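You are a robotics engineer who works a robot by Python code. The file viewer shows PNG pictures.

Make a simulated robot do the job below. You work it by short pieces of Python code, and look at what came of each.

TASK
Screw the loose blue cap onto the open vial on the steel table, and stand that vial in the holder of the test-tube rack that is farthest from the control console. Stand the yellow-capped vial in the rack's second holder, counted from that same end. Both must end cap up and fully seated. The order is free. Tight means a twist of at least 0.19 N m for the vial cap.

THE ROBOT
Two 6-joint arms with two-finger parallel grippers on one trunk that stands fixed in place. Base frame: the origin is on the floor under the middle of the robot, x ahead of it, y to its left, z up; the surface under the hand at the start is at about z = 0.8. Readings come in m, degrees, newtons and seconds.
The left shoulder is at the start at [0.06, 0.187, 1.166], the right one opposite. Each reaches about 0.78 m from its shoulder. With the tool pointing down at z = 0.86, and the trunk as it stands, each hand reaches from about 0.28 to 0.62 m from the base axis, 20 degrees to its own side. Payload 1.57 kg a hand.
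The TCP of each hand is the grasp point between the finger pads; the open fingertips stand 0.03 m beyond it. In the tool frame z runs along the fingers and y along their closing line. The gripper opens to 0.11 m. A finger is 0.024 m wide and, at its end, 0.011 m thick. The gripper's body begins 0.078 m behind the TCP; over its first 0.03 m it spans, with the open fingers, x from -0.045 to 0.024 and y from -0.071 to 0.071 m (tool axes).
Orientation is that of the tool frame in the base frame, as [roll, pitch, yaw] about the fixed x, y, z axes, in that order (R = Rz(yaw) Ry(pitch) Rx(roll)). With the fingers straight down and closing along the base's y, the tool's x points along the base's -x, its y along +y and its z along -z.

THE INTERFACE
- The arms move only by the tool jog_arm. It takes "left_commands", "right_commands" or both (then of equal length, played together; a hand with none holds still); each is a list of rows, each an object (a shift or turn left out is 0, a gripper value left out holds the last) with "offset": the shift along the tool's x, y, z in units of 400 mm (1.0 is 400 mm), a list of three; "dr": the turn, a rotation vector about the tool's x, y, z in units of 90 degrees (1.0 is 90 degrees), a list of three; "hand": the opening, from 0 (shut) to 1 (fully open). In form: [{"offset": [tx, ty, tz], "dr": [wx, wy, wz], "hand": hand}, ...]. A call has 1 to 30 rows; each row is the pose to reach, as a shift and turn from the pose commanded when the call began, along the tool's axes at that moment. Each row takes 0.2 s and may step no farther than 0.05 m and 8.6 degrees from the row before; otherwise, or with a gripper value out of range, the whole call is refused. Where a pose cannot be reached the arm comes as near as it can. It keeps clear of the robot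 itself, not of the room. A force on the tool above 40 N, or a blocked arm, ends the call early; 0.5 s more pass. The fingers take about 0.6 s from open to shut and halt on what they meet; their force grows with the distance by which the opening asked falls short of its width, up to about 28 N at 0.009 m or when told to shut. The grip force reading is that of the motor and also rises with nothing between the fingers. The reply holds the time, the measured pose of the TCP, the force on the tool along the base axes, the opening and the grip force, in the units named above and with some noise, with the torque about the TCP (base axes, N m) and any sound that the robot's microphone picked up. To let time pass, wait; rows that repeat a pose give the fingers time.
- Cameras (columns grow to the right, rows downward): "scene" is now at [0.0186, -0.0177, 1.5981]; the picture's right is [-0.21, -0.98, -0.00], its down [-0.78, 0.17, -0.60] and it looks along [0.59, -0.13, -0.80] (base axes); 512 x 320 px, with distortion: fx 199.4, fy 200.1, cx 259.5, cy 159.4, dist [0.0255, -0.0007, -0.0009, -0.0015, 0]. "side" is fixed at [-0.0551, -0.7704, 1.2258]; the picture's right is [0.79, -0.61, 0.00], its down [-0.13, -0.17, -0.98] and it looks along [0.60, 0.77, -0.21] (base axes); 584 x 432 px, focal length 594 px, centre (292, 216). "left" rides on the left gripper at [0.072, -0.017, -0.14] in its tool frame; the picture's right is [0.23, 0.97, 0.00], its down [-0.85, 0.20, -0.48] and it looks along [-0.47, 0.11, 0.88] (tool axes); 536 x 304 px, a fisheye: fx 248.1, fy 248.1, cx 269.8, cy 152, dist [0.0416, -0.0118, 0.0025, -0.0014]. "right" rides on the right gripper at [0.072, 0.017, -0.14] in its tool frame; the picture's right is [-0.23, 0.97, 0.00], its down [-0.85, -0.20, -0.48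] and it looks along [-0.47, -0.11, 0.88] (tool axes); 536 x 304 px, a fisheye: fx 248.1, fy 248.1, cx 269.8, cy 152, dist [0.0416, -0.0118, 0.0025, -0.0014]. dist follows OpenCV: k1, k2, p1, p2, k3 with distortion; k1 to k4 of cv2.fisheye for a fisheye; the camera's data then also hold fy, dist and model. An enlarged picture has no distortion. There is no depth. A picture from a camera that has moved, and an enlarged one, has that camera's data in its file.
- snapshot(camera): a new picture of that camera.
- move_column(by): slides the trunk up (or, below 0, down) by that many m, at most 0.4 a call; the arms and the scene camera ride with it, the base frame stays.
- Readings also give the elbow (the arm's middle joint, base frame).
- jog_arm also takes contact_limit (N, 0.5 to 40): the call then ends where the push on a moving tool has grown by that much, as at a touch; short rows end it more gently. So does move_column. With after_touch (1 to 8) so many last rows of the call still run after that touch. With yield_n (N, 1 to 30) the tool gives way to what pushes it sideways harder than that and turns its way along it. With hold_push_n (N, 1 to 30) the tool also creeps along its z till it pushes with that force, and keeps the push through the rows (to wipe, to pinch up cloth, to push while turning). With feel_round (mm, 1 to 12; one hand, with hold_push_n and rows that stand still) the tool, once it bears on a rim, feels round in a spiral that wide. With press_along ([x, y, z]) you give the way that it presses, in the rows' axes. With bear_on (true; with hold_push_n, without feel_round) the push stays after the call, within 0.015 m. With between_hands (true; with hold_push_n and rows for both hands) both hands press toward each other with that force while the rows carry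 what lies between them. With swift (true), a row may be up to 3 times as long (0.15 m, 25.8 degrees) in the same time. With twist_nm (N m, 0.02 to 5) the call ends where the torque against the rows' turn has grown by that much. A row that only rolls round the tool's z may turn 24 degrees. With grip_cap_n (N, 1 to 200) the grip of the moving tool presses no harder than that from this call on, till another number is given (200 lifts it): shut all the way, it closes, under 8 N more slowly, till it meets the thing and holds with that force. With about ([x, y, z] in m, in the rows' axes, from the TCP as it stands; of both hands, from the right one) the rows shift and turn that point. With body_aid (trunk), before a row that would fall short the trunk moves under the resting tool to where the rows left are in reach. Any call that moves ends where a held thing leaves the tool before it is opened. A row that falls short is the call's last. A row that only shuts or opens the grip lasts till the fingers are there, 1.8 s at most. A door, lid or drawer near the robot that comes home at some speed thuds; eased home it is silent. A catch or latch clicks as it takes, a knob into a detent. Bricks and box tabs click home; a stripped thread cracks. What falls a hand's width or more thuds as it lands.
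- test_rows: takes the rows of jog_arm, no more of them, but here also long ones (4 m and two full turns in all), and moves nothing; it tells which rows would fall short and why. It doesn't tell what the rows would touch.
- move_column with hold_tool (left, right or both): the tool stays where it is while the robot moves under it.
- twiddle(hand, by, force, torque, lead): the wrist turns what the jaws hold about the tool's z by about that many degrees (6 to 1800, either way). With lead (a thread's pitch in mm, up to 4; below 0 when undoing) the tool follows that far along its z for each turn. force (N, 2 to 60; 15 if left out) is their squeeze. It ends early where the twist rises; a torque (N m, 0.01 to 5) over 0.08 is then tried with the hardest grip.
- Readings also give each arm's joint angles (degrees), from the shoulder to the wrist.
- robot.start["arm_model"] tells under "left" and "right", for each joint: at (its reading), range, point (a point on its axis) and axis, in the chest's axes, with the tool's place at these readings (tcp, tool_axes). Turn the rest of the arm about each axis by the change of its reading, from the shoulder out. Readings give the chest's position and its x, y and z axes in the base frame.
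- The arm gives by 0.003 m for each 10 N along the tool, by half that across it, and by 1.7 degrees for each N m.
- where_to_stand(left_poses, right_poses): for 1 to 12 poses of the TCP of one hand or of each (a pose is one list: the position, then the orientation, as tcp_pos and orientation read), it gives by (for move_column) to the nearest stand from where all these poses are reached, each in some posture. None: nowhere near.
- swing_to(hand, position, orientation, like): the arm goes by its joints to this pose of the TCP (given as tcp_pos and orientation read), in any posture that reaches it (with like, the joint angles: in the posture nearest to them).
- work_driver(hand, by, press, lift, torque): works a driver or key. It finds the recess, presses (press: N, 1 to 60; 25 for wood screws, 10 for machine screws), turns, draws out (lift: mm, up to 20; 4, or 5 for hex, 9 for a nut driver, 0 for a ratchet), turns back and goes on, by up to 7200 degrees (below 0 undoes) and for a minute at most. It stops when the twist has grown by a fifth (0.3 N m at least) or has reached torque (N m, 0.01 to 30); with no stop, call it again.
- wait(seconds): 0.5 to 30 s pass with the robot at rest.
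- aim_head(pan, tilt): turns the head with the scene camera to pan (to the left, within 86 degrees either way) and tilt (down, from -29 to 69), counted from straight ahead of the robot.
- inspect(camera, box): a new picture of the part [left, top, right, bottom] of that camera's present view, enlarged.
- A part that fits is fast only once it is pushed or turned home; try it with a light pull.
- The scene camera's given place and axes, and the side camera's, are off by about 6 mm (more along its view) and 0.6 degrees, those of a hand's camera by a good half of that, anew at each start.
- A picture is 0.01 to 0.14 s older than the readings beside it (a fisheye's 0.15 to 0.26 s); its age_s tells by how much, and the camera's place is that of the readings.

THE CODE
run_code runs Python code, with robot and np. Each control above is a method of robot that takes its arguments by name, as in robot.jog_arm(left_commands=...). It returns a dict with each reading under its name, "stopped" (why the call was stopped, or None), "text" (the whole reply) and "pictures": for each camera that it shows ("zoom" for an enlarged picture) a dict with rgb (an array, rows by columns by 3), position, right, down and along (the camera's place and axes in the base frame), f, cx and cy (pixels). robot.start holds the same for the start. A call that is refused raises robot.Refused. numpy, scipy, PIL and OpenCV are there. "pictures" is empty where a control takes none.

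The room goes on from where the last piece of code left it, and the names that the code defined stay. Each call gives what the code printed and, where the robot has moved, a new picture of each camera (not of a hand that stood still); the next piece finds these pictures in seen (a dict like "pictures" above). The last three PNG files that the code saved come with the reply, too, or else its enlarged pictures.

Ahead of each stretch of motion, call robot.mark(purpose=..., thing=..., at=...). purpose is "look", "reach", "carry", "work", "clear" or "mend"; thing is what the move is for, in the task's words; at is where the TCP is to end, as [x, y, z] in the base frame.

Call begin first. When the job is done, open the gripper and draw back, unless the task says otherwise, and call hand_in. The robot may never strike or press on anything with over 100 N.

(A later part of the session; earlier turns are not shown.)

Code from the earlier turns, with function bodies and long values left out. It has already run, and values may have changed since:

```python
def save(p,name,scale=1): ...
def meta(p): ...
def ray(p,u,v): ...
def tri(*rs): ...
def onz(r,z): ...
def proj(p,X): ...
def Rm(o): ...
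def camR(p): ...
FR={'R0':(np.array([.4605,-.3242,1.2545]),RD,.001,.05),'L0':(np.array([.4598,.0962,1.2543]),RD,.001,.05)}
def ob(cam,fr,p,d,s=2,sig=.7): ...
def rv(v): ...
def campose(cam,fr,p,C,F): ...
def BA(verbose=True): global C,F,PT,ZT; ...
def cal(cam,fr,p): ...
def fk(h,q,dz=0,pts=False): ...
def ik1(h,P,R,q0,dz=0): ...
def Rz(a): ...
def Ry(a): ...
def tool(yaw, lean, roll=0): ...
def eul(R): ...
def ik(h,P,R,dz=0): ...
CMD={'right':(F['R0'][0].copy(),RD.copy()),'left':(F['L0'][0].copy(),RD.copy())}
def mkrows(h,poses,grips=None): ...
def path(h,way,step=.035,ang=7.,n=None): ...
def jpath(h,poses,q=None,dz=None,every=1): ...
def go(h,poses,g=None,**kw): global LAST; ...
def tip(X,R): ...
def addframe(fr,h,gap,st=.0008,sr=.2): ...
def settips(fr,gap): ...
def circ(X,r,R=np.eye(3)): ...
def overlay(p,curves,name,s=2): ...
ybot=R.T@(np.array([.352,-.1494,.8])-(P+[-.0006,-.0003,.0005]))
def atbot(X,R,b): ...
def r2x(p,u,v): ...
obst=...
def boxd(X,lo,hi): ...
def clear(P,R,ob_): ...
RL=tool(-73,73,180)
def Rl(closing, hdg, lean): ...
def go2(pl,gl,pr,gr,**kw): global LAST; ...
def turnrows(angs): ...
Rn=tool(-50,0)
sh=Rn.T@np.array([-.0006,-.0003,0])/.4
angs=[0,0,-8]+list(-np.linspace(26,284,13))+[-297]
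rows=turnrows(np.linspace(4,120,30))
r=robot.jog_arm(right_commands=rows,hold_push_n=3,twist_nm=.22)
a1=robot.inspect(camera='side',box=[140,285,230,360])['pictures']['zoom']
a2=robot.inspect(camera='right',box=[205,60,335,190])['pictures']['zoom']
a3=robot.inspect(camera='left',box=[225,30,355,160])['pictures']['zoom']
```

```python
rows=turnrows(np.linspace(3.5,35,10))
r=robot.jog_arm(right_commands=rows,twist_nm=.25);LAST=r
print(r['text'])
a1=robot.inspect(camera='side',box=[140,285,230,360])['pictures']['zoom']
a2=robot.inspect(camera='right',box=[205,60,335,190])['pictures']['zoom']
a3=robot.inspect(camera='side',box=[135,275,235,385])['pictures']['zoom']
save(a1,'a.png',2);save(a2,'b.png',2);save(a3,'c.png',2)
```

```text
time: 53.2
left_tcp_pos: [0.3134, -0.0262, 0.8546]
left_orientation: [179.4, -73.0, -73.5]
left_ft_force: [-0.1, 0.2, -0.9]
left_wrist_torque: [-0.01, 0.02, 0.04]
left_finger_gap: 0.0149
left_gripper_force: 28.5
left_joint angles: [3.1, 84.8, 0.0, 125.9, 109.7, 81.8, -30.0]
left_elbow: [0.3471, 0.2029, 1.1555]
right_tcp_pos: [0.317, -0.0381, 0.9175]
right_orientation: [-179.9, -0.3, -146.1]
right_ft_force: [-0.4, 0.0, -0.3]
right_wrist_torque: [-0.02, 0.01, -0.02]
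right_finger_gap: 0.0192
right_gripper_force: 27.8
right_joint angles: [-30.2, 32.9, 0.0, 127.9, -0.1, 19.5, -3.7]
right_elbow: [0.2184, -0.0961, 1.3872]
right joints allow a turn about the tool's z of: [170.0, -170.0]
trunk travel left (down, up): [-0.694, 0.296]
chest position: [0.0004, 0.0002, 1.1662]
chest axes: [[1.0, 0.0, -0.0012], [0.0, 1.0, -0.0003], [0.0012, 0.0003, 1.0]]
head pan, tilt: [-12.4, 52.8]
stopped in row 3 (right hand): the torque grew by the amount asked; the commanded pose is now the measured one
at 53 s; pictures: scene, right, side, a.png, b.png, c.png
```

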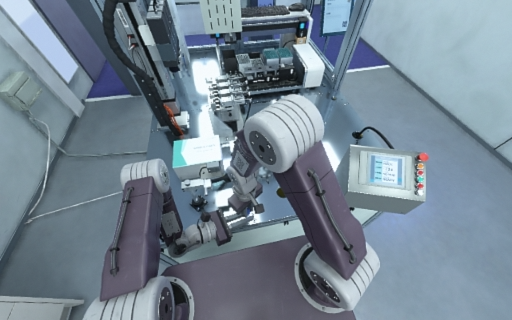

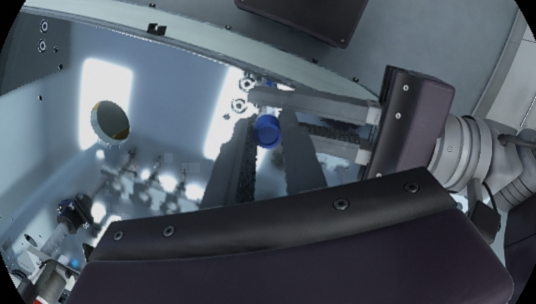

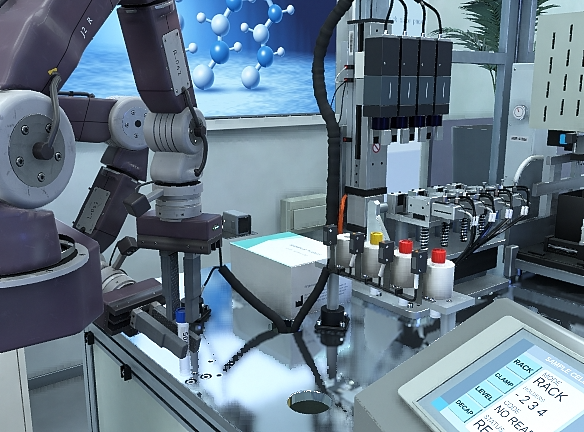

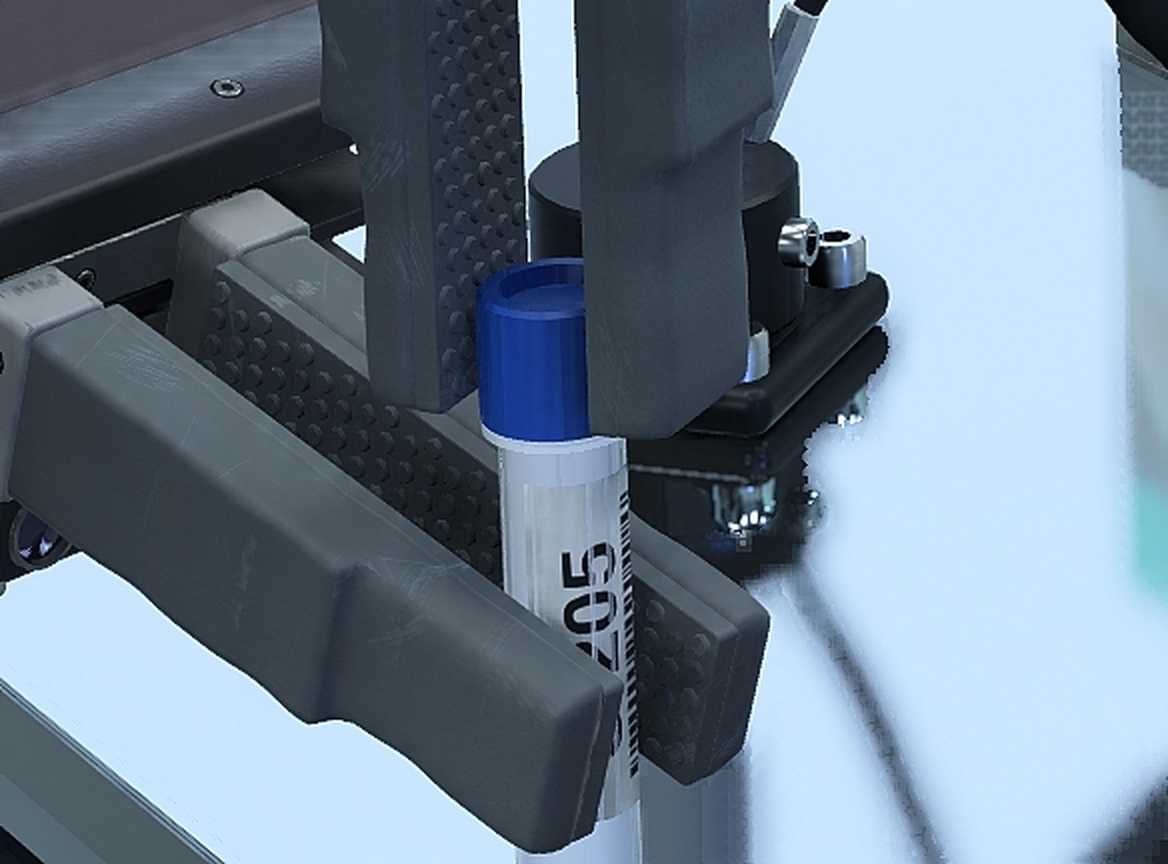

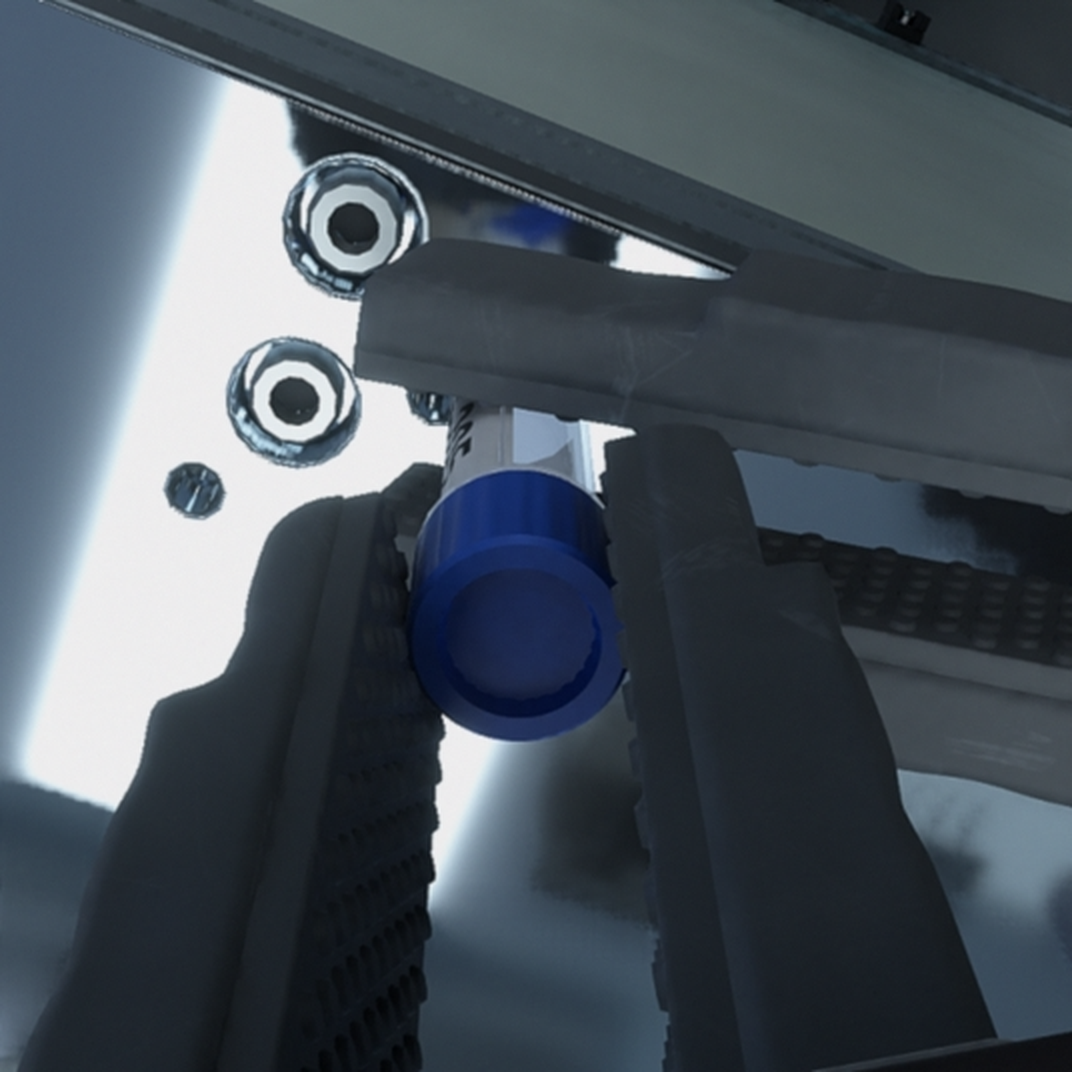

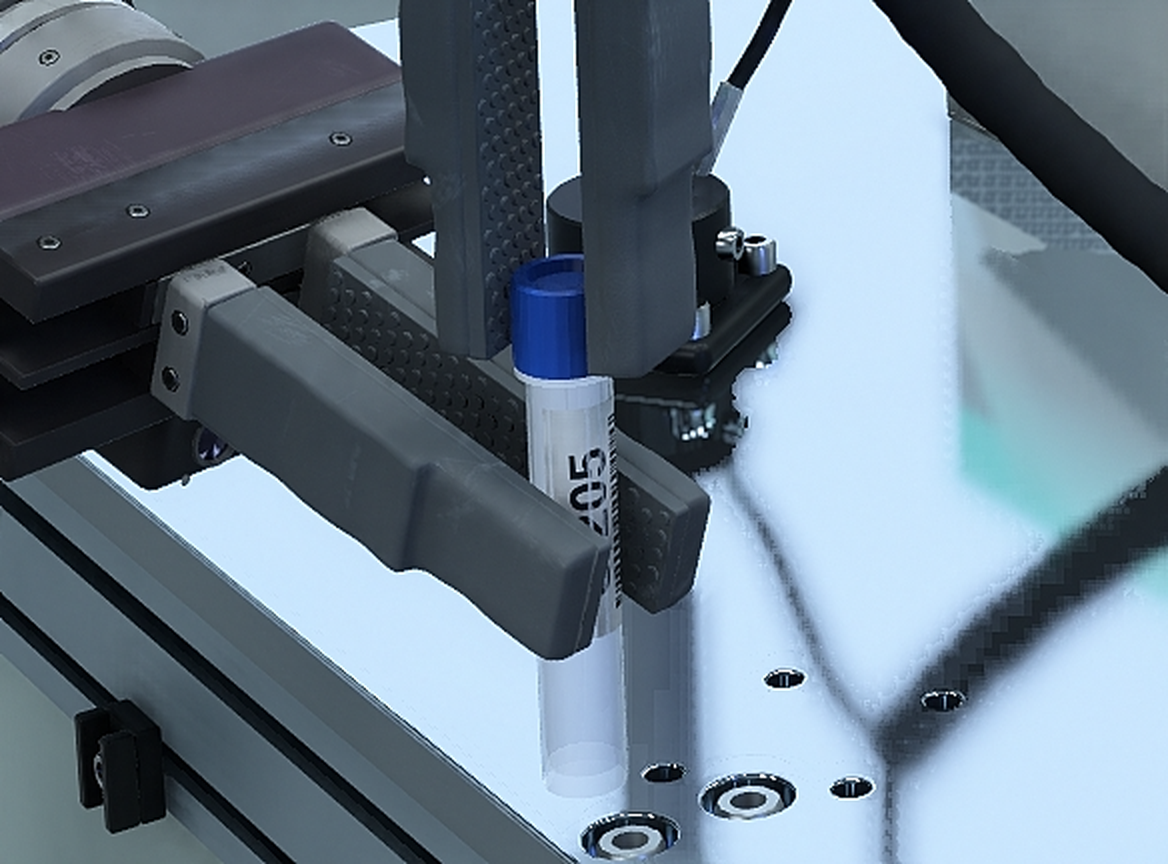

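```python
CMD['right']=(np.array([.3178,-.0391,.9172]),Rm([-179.95,-.25,-146.1]))
addframe('R7','right',.0192,.001,.25)
ob('right','R7',a2,dict(s2=(355,225),s1=(294,402),hc=(194,490),ct2=(520,642)))
ob('side',None,a1,dict(ct2=(557,285)))
ob('side',None,a1,{'R7++':(441,412),'R7+-':(589,433)},sig=1.2)
BA(False);print(PT['ct2'],F['R7'][0],eul(F['R7'][1]))
e7=F['R7'][0]-FR['R7'][0]
RB=tool(90,17)
G=tip(PT['ct2']+[0,.0015,-.013]-e7,RB)
P0,R0=CMD['right'];T0=P0+.03*R0[:,2];T1=G[0]+.03*RB[:,2]
pp=[(P0,R0)]*2
for s in [.05,.14,.25,.36,.47,.58,.69,.8,.89,.96,1]:
    pp.append(tip(T0+(T1-T0)*s,tool(34+56*s,17*s**1.3)))
jpath('right',pp)
t=robot.test_rows(right_commands=mkrows('right',pp))['text'];print(t);assert 'every row' in t
robot.mark(purpose='reach',thing='blue-capped vial',at=list(G[0]))
r=go('right',pp,.29)
a1=robot.inspect(camera='side',box=[140,285,230,360])['pictures']['zoom']
a2=robot.inspect(camera='right',box=[205,50,345,190])['pictures']['zoom']
a3=robot.inspect(camera='left',box=[225,30,355,160])['pictures']['zoom']
save(a1,'a.png',2);save(a2,'b.png',2);save(a3,'c.png',2)
```

```text
[ 0.3178 -0.0388  0.9015] [ 0.318  -0.0386  0.9175] [-179.9497   -0.2185 -146.0555]
0 [ 0.318 -0.039  0.917] [-30.  33.   0. 128.  -0.  19.  -4.] 0.0
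1 [ 0.318 -0.039  0.917] [-30.  33.   0. 128.  -0.  19.  -4.] 0.0
2 [ 0.318 -0.039  0.917] [-30.  33.   0. 128.   0.  18.  -7.] 0.0
3 [ 0.317 -0.039  0.917] [-30.  33.   0. 129.   1.  17. -13.] 0.0
4 [ 0.317 -0.04   0.917] [-29.  32.   0. 131.   4.  14. -22.] 0.0
5 [ 0.316 -0.041  0.917] [-28.  32.   0. 133.  10.  12. -35.] 0.0
6 [ 0.316 -0.041  0.917] [-27.  31.   0. 134.  21.  10. -54.] 0.0
7 [ 0.316 -0.042  0.917] [-25.  31.   0. 136.  38.   9. -79.] 0.0
8 [ 0.316 -0.043  0.917] [ -23.   31.    0.  136.   54.   10. -103.] 0.0
9 [ 0.316 -0.045  0.917] [ -20.   31.    0.  137.   64.   12. -122.] 0.0
10 [ 0.317 -0.045  0.917] [ -18.   32.    0.  136.   67.   14. -132.] 0.0
11 [ 0.317 -0.046  0.917] [ -16.   32.    0.  136.   67.   17. -138.] 0.0
12 [ 0.318 -0.047  0.917] [ -15.   33.    0.  135.   67.   18. -140.] 0.0
every row is in reach
time: 56.5
left_tcp_pos: [0.3132, -0.0264, 0.8546]
left_orientation: [179.5, -73.0, -73.6]
left_ft_force: [-0.2, 0.8, -1.0]
left_wrist_torque: [-0.01, -0.02, 0.02]
left_finger_gap: 0.0149
left_gripper_force: 28.2
left_joint angles: [3.1, 84.8, 0.0, 125.8, 109.6, 81.8, -30.0]
left_elbow: [0.3471, 0.2029, 1.1555]
right_tcp_pos: [0.3168, -0.0466, 0.9176]
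right_orientation: [179.9, 17.1, -89.6]
right_ft_force: [0.1, 0.4, 0.0]
right_wrist_torque: [-0.01, -0.01, 0.0]
right_finger_gap: 0.032
right_gripper_force: 0.1
right_joint angles: [-15.3, 32.5, 0.0, 135.6, 66.6, 18.0, -139.9]
right_elbow: [0.2367, -0.1407, 1.3923]
right joints allow a turn about the tool's z of: [310.0, -30.0]
trunk travel left (down, up): [-0.694, 0.296]
chest position: [0.0005, -0.0001, 1.1663]
chest axes: [[1.0, 0.0, -0.0013], [0.0, 1.0, -0.0001], [0.0013, 0.0001, 1.0]]
head pan, tilt: [-12.4, 52.8]
stopped None cmd [ 0.3176 -0.0466  0.9168] [-180.   17.  -90.] err [-0.0008 -0.      0.0008]
at 56 s; pictures: scene, right, side, a.png, b.png, c.png
```

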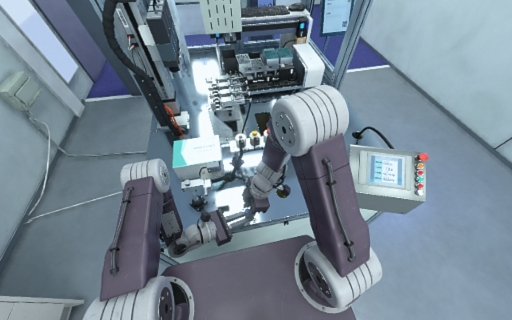

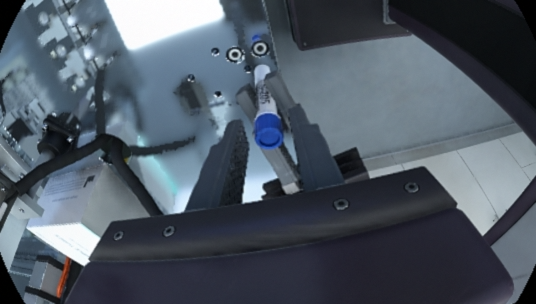

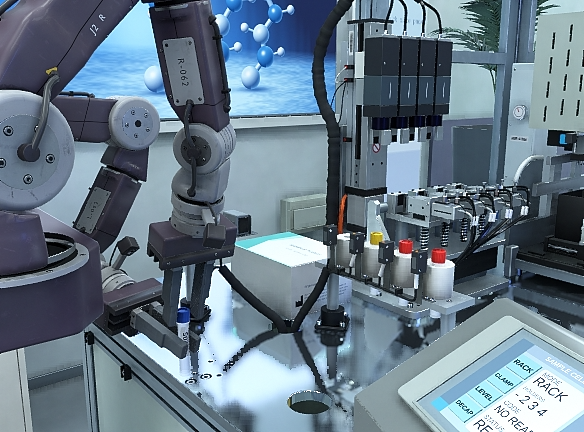

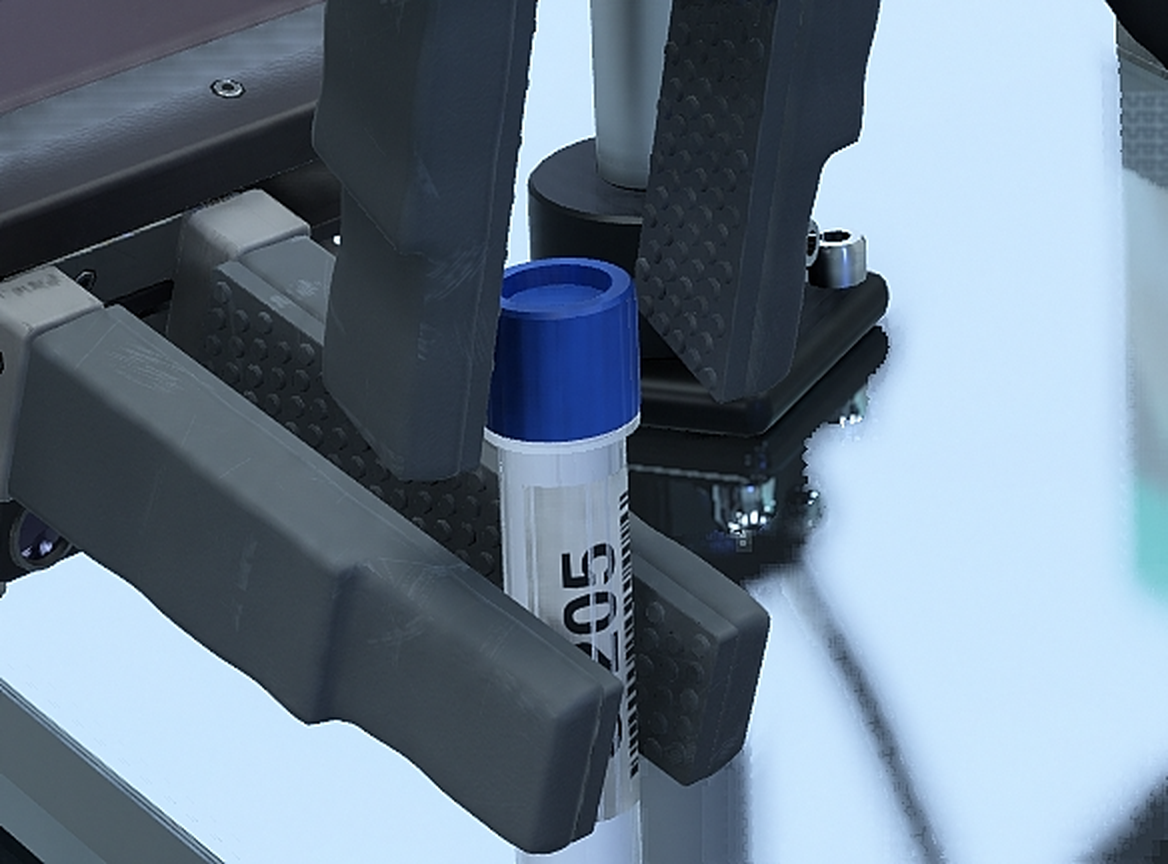

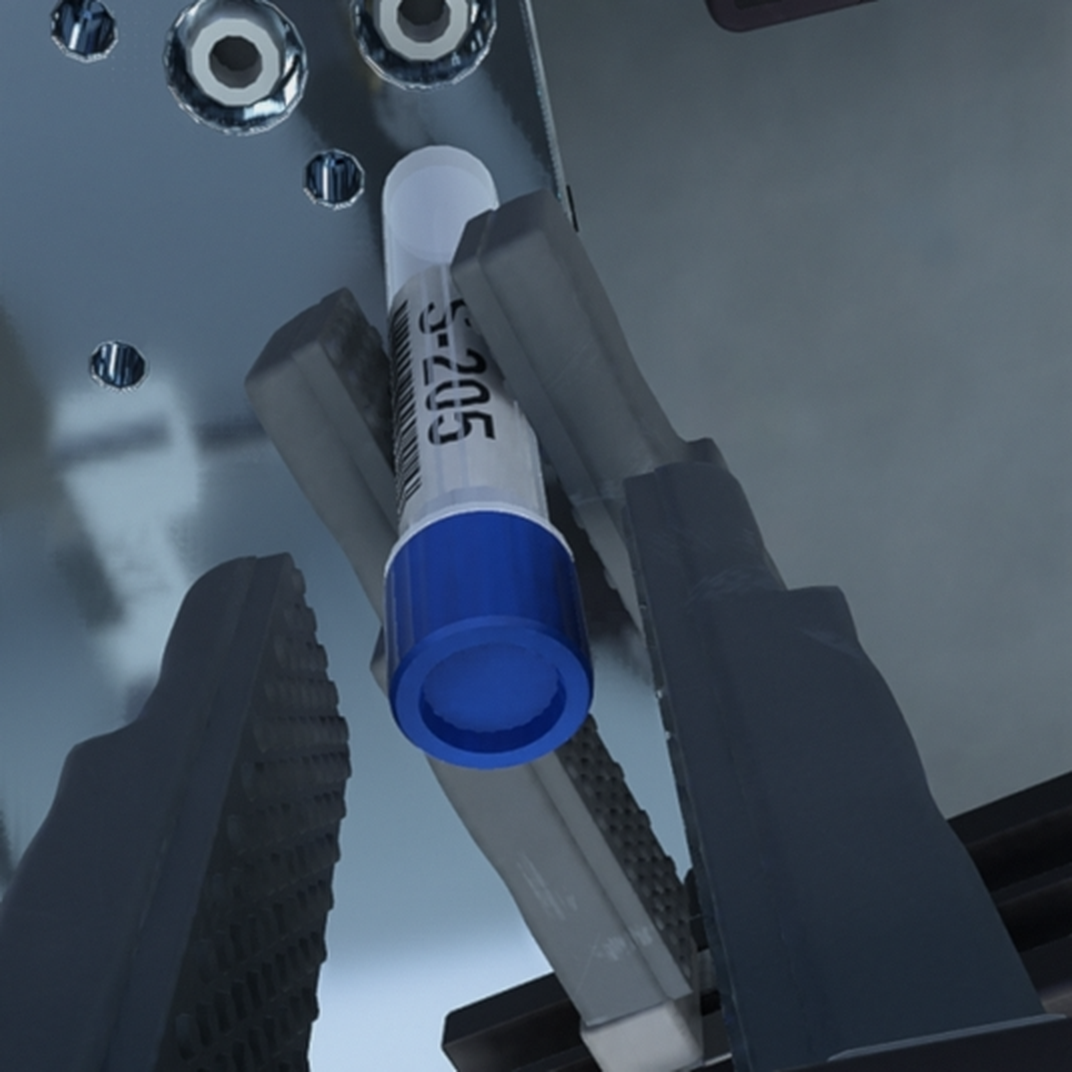

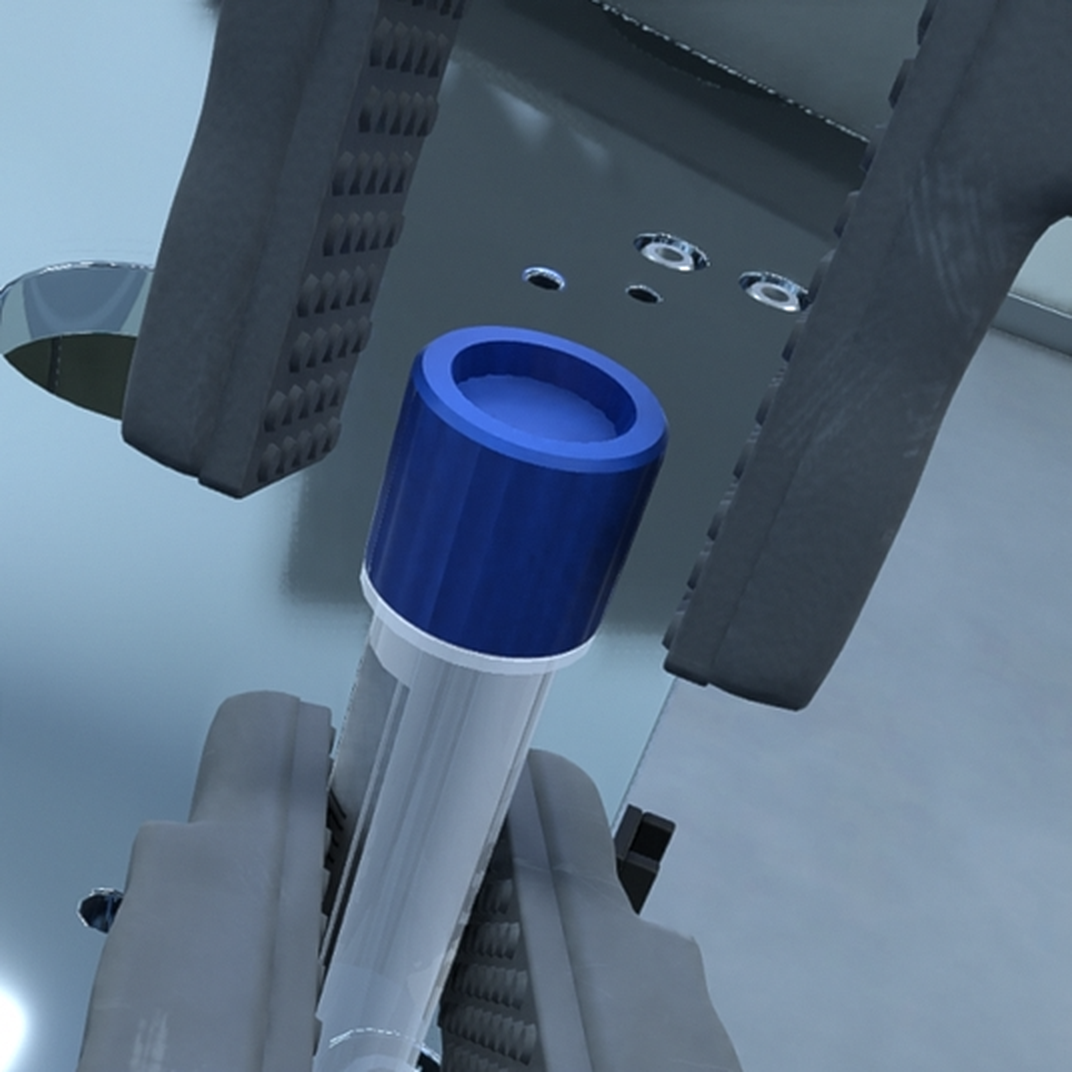

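```python
P,R=CMD['right'];P=P+R@[0,.0006,0]
r=go('right',[(P,R)]*3,[.2,.08,.08])
assert .018<r['right_finger_gap']<.0205 and r['right_gripper_force']>20
robot.mark(purpose='clear',thing='blue-capped vial (left hand lets go)',at=list(CMD['left'][0]-.07*RL[:,2]))
PL=CMD['left'][0]
r=go('left',[(PL-d*RL[:,2],RL) for d in(0,0,.008,.025,.045,.062,.07)],.42)
RH1=tool(10,17);H1c=np.array([.6222,-.0666,.969])
way=[atbot([.32,-.041,.87],RB,ybot),atbot([.39,-.058,.99],tool(58,17),ybot),atbot([.52,-.066,1.022],tool(20,17),ybot),atbot([.613,-.0666,1.014],RH1,ybot),atbot(H1c+[0,0,.007],RH1,ybot)]
pp=path('right',way,step=.025)
jpath('right',pp,every=2);c=min(clear(P,R,obst) for P,R in pp);print(c)
t=robot.test_rows(right_commands=mkrows('right',pp))['text'];print(t);assert 'every row' in t and c>.04
robot.mark(purpose='carry',thing='blue-capped vial',at=list(atbot(H1c-[0,0,.085],RH1,ybot)[0]))
r=go('right',pp)
a1=robot.inspect(camera='side',box=[295,165,415,265])['pictures']['zoom']
a2=robot.inspect(camera='right',box=[215,45,315,155])['pictures']['zoom']
a3=robot.inspect(camera='scene',box=[205,105,285,155])['pictures']['zoom']
save(a1,'a.png',2);save(a2,'b.png',2);save(a3,'c.png',2)
```

```text
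time: 57.8
left_tcp_pos: [0.313, -0.0266, 0.8543]
left_orientation: [179.6, -73.0, -73.7]
left_ft_force: [-1.4, -0.1, 0.1]
left_mean force: [-1.19, -0.88, -0.06]
left_wrist_torque: [0.03, -0.06, -0.02]
left_finger_gap: 0.0149
left_gripper_force: 27.4
left_joint angles: [3.0, 84.8, 0.0, 125.8, 109.7, 81.8, -30.1]
left_elbow: [0.3456, 0.2036, 1.1609]
right_tcp_pos: [0.3166, -0.0459, 0.9161]
right_orientation: [-179.9, 17.1, -89.7]
right_ft_force: [0.7, 0.4, 1.5]
right_mean force: [0.9, 1.2, 0.9]
right_wrist_torque: [0.02, -0.04, -0.03]
right_finger_gap: 0.0193
right_gripper_force: 27.8
right_joint angles: [-15.4, 32.4, 0.0, 135.9, 67.6, 17.8, -140.8]
right_elbow: [0.2357, -0.1411, 1.3879]
right joints allow a turn about the tool's z of: [310.0, -30.0]
trunk travel left (down, up): [-0.694, 0.296]
chest position: [0.0004, -0.0, 1.1663]
chest axes: [[1.0, 0.0, -0.0012], [0.0, 1.0, -0.0002], [0.0012, 0.0002, 1.0]]
head pan, tilt: [-12.4, 52.8]
stopped None cmd [ 0.317  -0.0466  0.9168] [-180.   17.  -90.] err [-0.0004  0.0007 -0.0007]
time: 60.4
left_tcp_pos: [0.2944, 0.0394, 0.8744]
left_orientation: [179.5, -73.0, -73.4]
left_ft_force: [0.7, -0.1, -0.7]
left_wrist_torque: [-0.01, 0.01, 0.03]
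left_finger_gap: 0.046
left_gripper_force: 0.0
left_joint angles: [23.8, 80.9, 0.0, 130.4, 92.4, 71.4, -32.8]
left_elbow: [0.3231, 0.3046, 1.1801]
right_tcp_pos: [0.3149, -0.0452, 0.9176]
right_orientation: [180.0, 17.0, -89.6]
right_ft_force: [0.5, -0.6, -0.1]
right_wrist_torque: [-0.04, -0.03, 0.03]
right_finger_gap: 0.0193
right_gripper_force: 27.7
right_joint angles: [-15.5, 32.3, 0.0, 135.9, 67.1, 17.8, -140.1]
right_elbow: [0.233, -0.1394, 1.3901]
left joints allow a turn about the tool's z of: [140.0, -200.0]
trunk travel left (down, up): [-0.694, 0.296]
chest position: [0.0003, 0.0005, 1.1663]
chest axes: [[1.0, 0.0, -0.0011], [0.0, 1.0, -0.0006], [0.0011, 0.0006, 1.0]]
head pan, tilt: [-12.4, 52.8]
stopped None cmd [0.2938 0.0355 0.8738] [180. -73. -73.] err [0.0006 0.0039 0.0006]
0 [ 0.317 -0.047  0.925] [ -15.   31.    0.  136.   62.   19. -135.] 0.0
2 [ 0.319 -0.047  0.965] [ -15.   23.    0.  135.   44.   24. -116.] 0.0
4 [ 0.324 -0.05   1.012] [-14.  14.   0. 133.  32.  31. -97.] 0.0
6 [ 0.345 -0.056  1.06 ] [-13.   7.   0. 127.  24.  39. -78.] 0.0
8 [ 0.375 -0.063  1.099] [-12.   6.   0. 119.  18.  45. -62.] 0.0
10 [ 0.408 -0.066  1.118] [-13.   8.   0. 111.  14.  48. -45.] 0.0
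12 [ 0.454 -0.067  1.132] [-13.  14.   0. 100.   9.  51. -28.] 0.0
14 [ 0.503 -0.068  1.139] [-14.  22.   0.  86.   3.  55. -11.] 0.0
16 [ 0.555 -0.068  1.138] [-13.  33.   0.  68.   1.  62.  -3.] 0.0
18 [ 0.602 -0.068  1.133] [-13.  47.   0.  44.  -1.  72.   2.] 0.0
20 [ 0.614 -0.068  1.103] [-12.  51.   0.  43.  -1.  69.   3.] 0.0
21 [ 0.615 -0.068  1.093] [-12.  51.   0.  45.  -1.  67.   3.] 0.0
0.07341595156505994
every row is in reach
time: 65.8
left_tcp_pos: [0.2942, 0.0392, 0.8748]
left_orientation: [179.5, -73.0, -73.4]
left_ft_force: [0.4, -0.4, 0.2]
left_wrist_torque: [0.0, -0.02, 0.01]
left_finger_gap: 0.046
left_gripper_force: 0.2
left_joint angles: [23.9, 80.9, 0.0, 130.7, 92.4, 71.4, -33.1]
left_elbow: [0.3231, 0.3046, 1.1801]
right_tcp_pos: [0.6144, -0.0678, 1.0938]
right_orientation: [-179.9, 17.1, -169.7]
right_ft_force: [1.4, -0.5, 1.0]
right_wrist_torque: [0.0, -0.01, -0.01]
right_finger_gap: 0.0193
right_gripper_force: 27.9
right_joint angles: [-12.4, 50.1, 0.0, 46.6, -0.8, 66.2, 2.4]
right_elbow: [0.2967, -0.1361, 1.3232]
right joints allow a turn about the tool's z of: [170.0, -170.0]
trunk travel left (down, up): [-0.694, 0.296]
chest position: [0.001, 0.0005, 1.1663]
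chest axes: [[1.0, 0.0, -0.0017], [0.0, 1.0, -0.0006], [0.0017, 0.0006, 1.0]]
head pan, tilt: [-12.4, 52.8]
stopped None cmd [ 0.615  -0.0679  1.0934] [-180.   17. -170.] err [-0.0006  0.0001  0.0004]
at 66 s; pictures: scene, right, left, side, a.png, b.png, c.png
```

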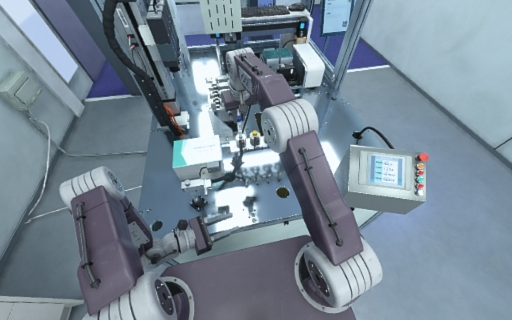

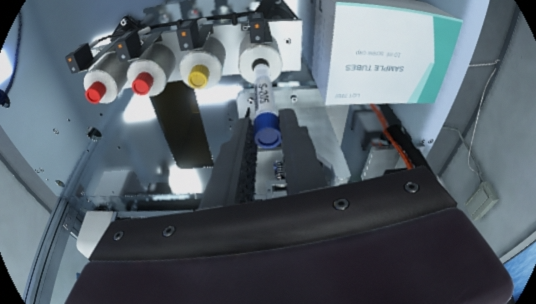

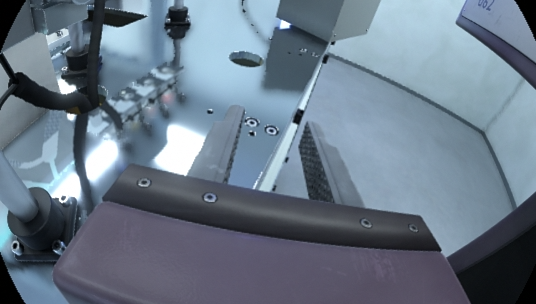

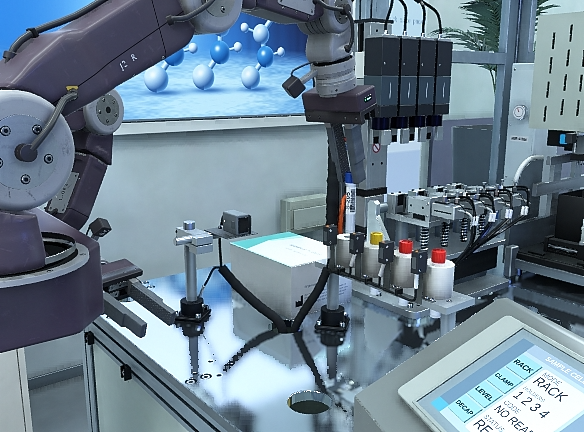

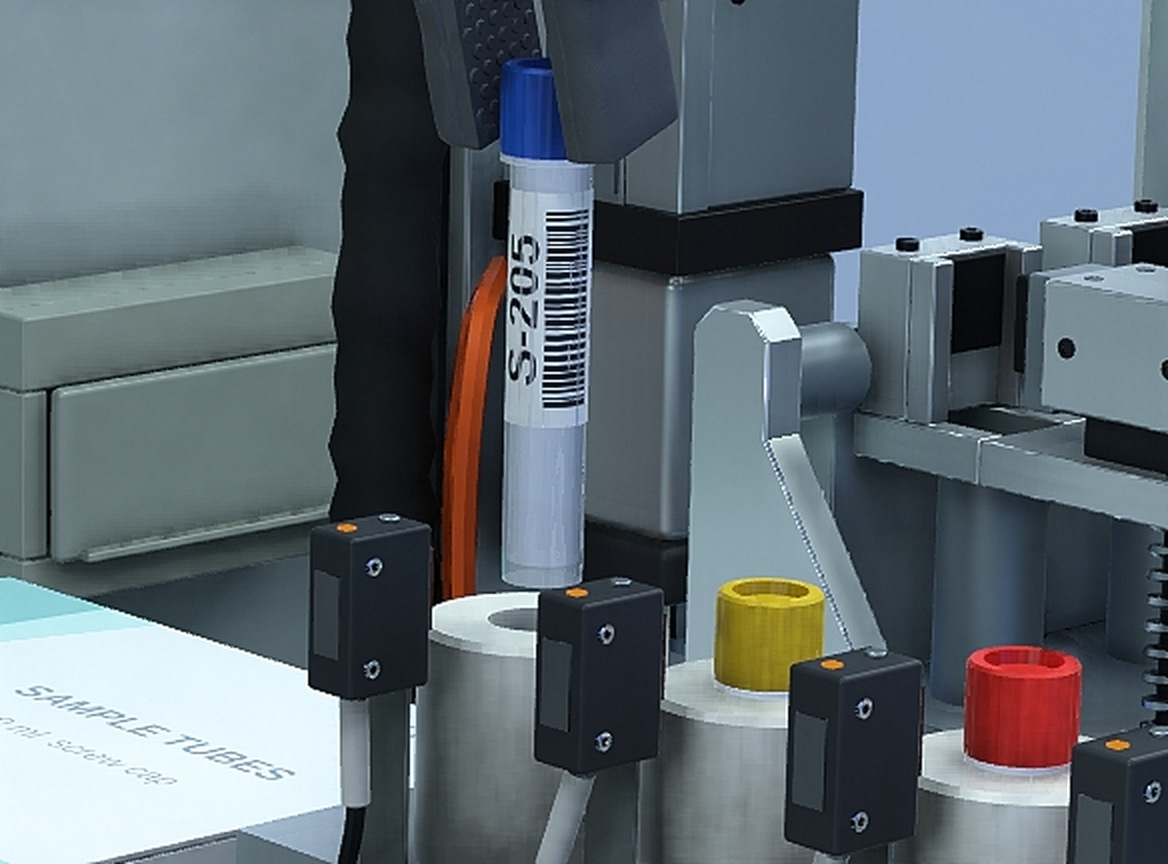

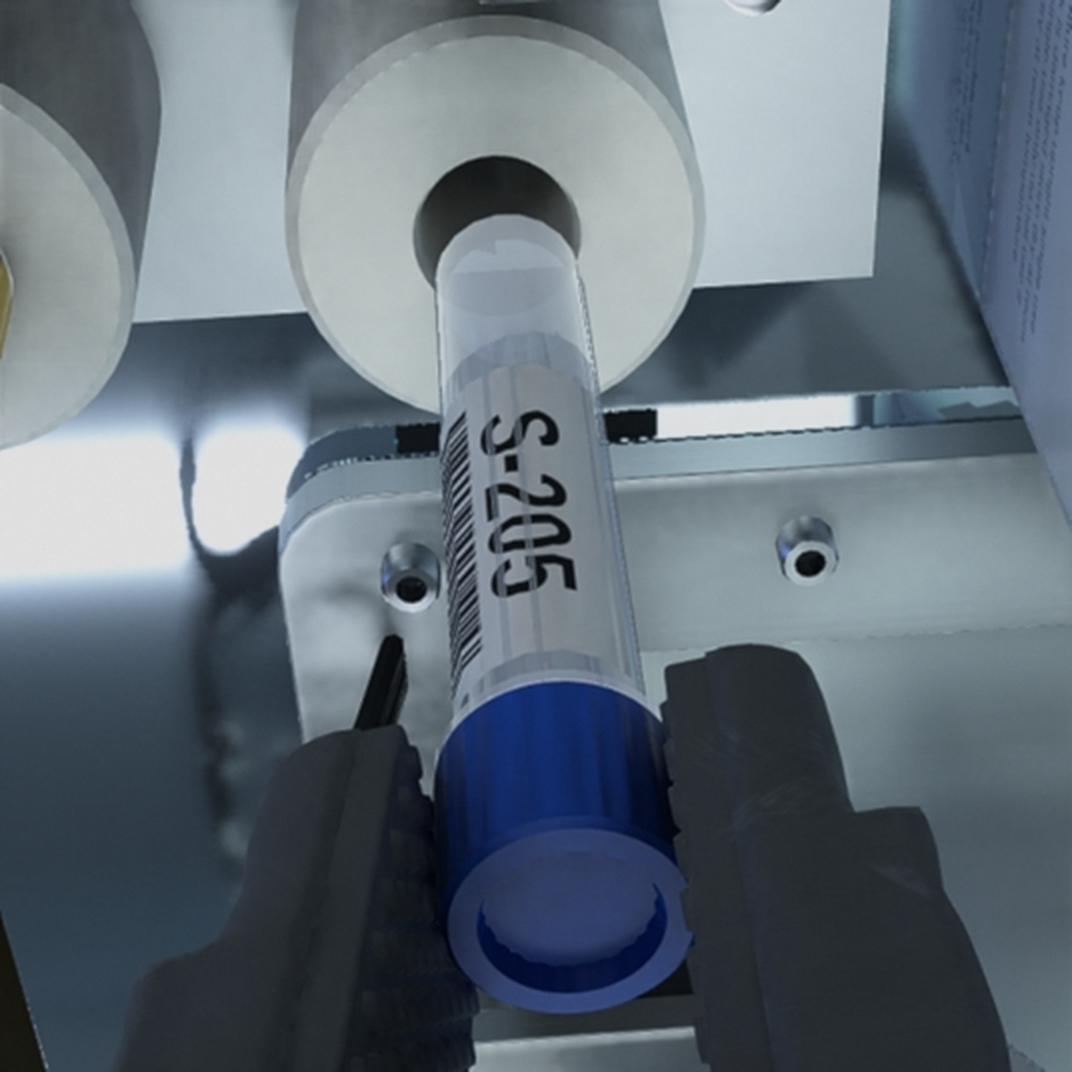

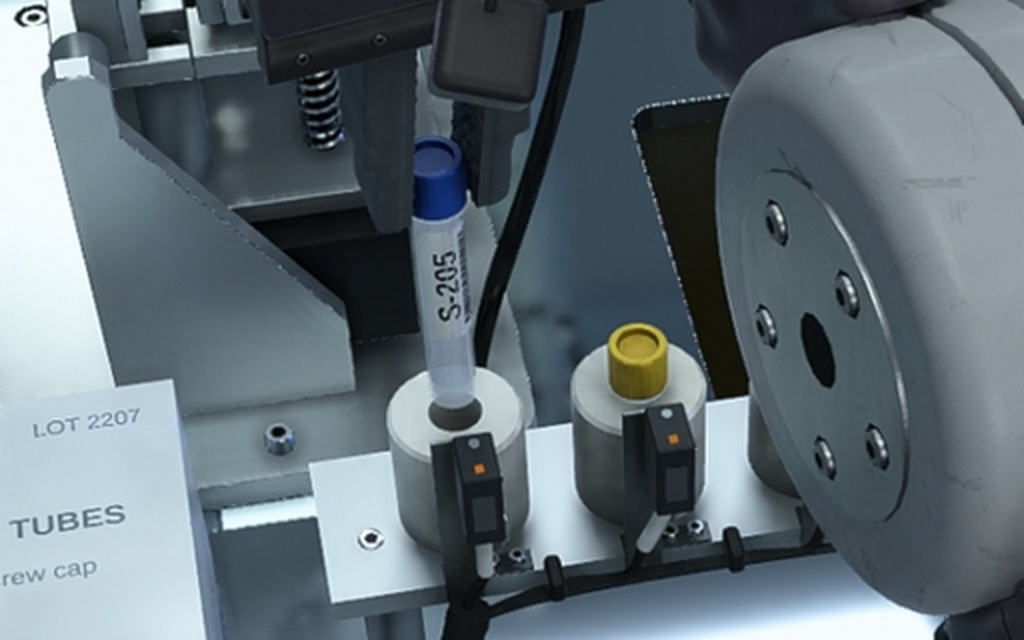

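```python
addframe('R8','right',.0192);F['R8']=(FR['R8'][0]+[-.001,0,.0003],Rz(.3)@FR['R8'][1])
A1,A2,A3=cal('side',None,a1),cal('right','R8',a2),cal('scene','S0',a3)
print(proj(A1,[.6203,-.0663,.9689])*2)
hh=tri(r2x(A1,535,620),r2x(A2,497,235));bb=tri(r2x(A1,542,577),r2x(A2,507,281));tt=tri(r2x(A1,554,66),r2x(A2,570,920))
print(hh,bb[0]-hh[0],tt[0]-bb[0])
hh2=tri(r2x(A1,535,620),r2x(A3,455,411));bb2=tri(r2x(A1,542,577),r2x(A3,453,394));tt2=tri(r2x(A1,554,66),r2x(A3,432,156))
print(hh2,bb2[0]-hh2[0],tt2[0]-bb2[0])
overlay(A1,[circ(hh2[0],.009),circ(bb2[0],.0075)],'a.png')
```

```text
[[535.8078 616.861 ]]
(array([ 0.6187, -0.0676,  0.9687]), [0.0002, 0.0002]) [0.0016 0.0004 0.0082] [0.0007 0.0002 0.1008]
(array([ 0.6201, -0.0664,  0.9684]), [0.0001, 0.0001]) [ 0.0008 -0.0002  0.0082] [ 0.0005 -0.0004  0.1014]
at 66 s; pictures: a.png
```

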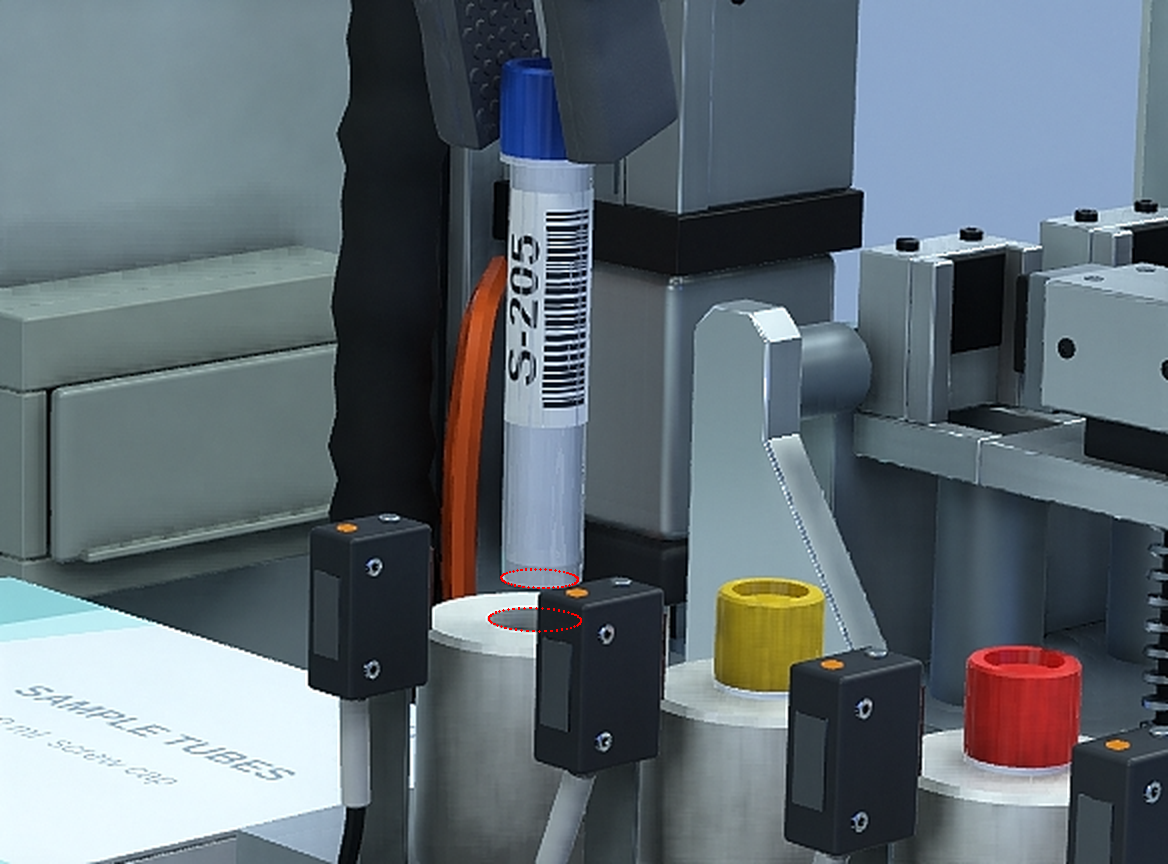

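```python
P,R=CMD['right']
ds=[[-.0013,-.0003,-.003],[-.0015,-.0003,-.006],[-.0015,-.0003,-.012],[-.0017,-.0004,-.04],[-.0019,-.0005,-.07],[-.002,-.0005,-.087],[-.002,-.0005,-.090],[-.002,-.0005,-.0919]]
r=go('right',[(P+d,R) for d in ds],contact_limit=4)
a1=robot.inspect(camera='side',box=[310,205,420,285])['pictures']['zoom']
a2=robot.inspect(camera='right',box=[205,70,335,190])['pictures']['zoom']
save(a1,'a.png',2);save(a2,'b.png',2)
```

```text
time: 67.2
left_tcp_pos: [0.2941, 0.0391, 0.8748]
left_orientation: [179.5, -73.0, -73.4]
left_ft_force: [-0.1, -0.9, 0.2]
left_wrist_torque: [-0.01, -0.03, 0.04]
left_finger_gap: 0.046
left_gripper_force: 0.1
left_joint angles: [23.9, 80.9, 0.0, 130.7, 92.4, 71.4, -33.1]
left_elbow: [0.3231, 0.3046, 1.1801]
right_tcp_pos: [0.611, -0.0672, 1.0856]
right_orientation: [-179.9, 17.1, -169.7]
right_ft_force: [0.7, 0.0, -0.1]
right_wrist_torque: [-0.04, 0.01, -0.04]
right_finger_gap: 0.0193
right_gripper_force: 27.9
right_joint angles: [-12.6, 49.2, 0.0, 50.3, -0.8, 63.4, 2.5]
right_elbow: [0.2908, -0.1362, 1.3295]
right joints allow a turn about the tool's z of: [170.0, -170.0]
trunk travel left (down, up): [-0.694, 0.296]
chest position: [0.001, 0.0005, 1.1662]
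chest axes: [[1.0, 0.0, -0.0017], [0.0, 1.0, -0.0006], [0.0017, 0.0006, 1.0]]
head pan, tilt: [-12.4, 52.8]
stopped in row 4 (right hand): the force on the tool changed by as much as was asked; the commanded pose now lies on the row's line, as far along as the tool got
stopped stopped in row 4 (right hand): the force on the tool changed by as much as was asked; the commanded pose now lies on the row's line, as far along as the tool got cmd [ 0.613  -0.0684  1.0015] [-180.   17. -170.] err [-0.002   0.0012  0.0841]
at 67 s; pictures: scene, right, side, a.png, b.png
```

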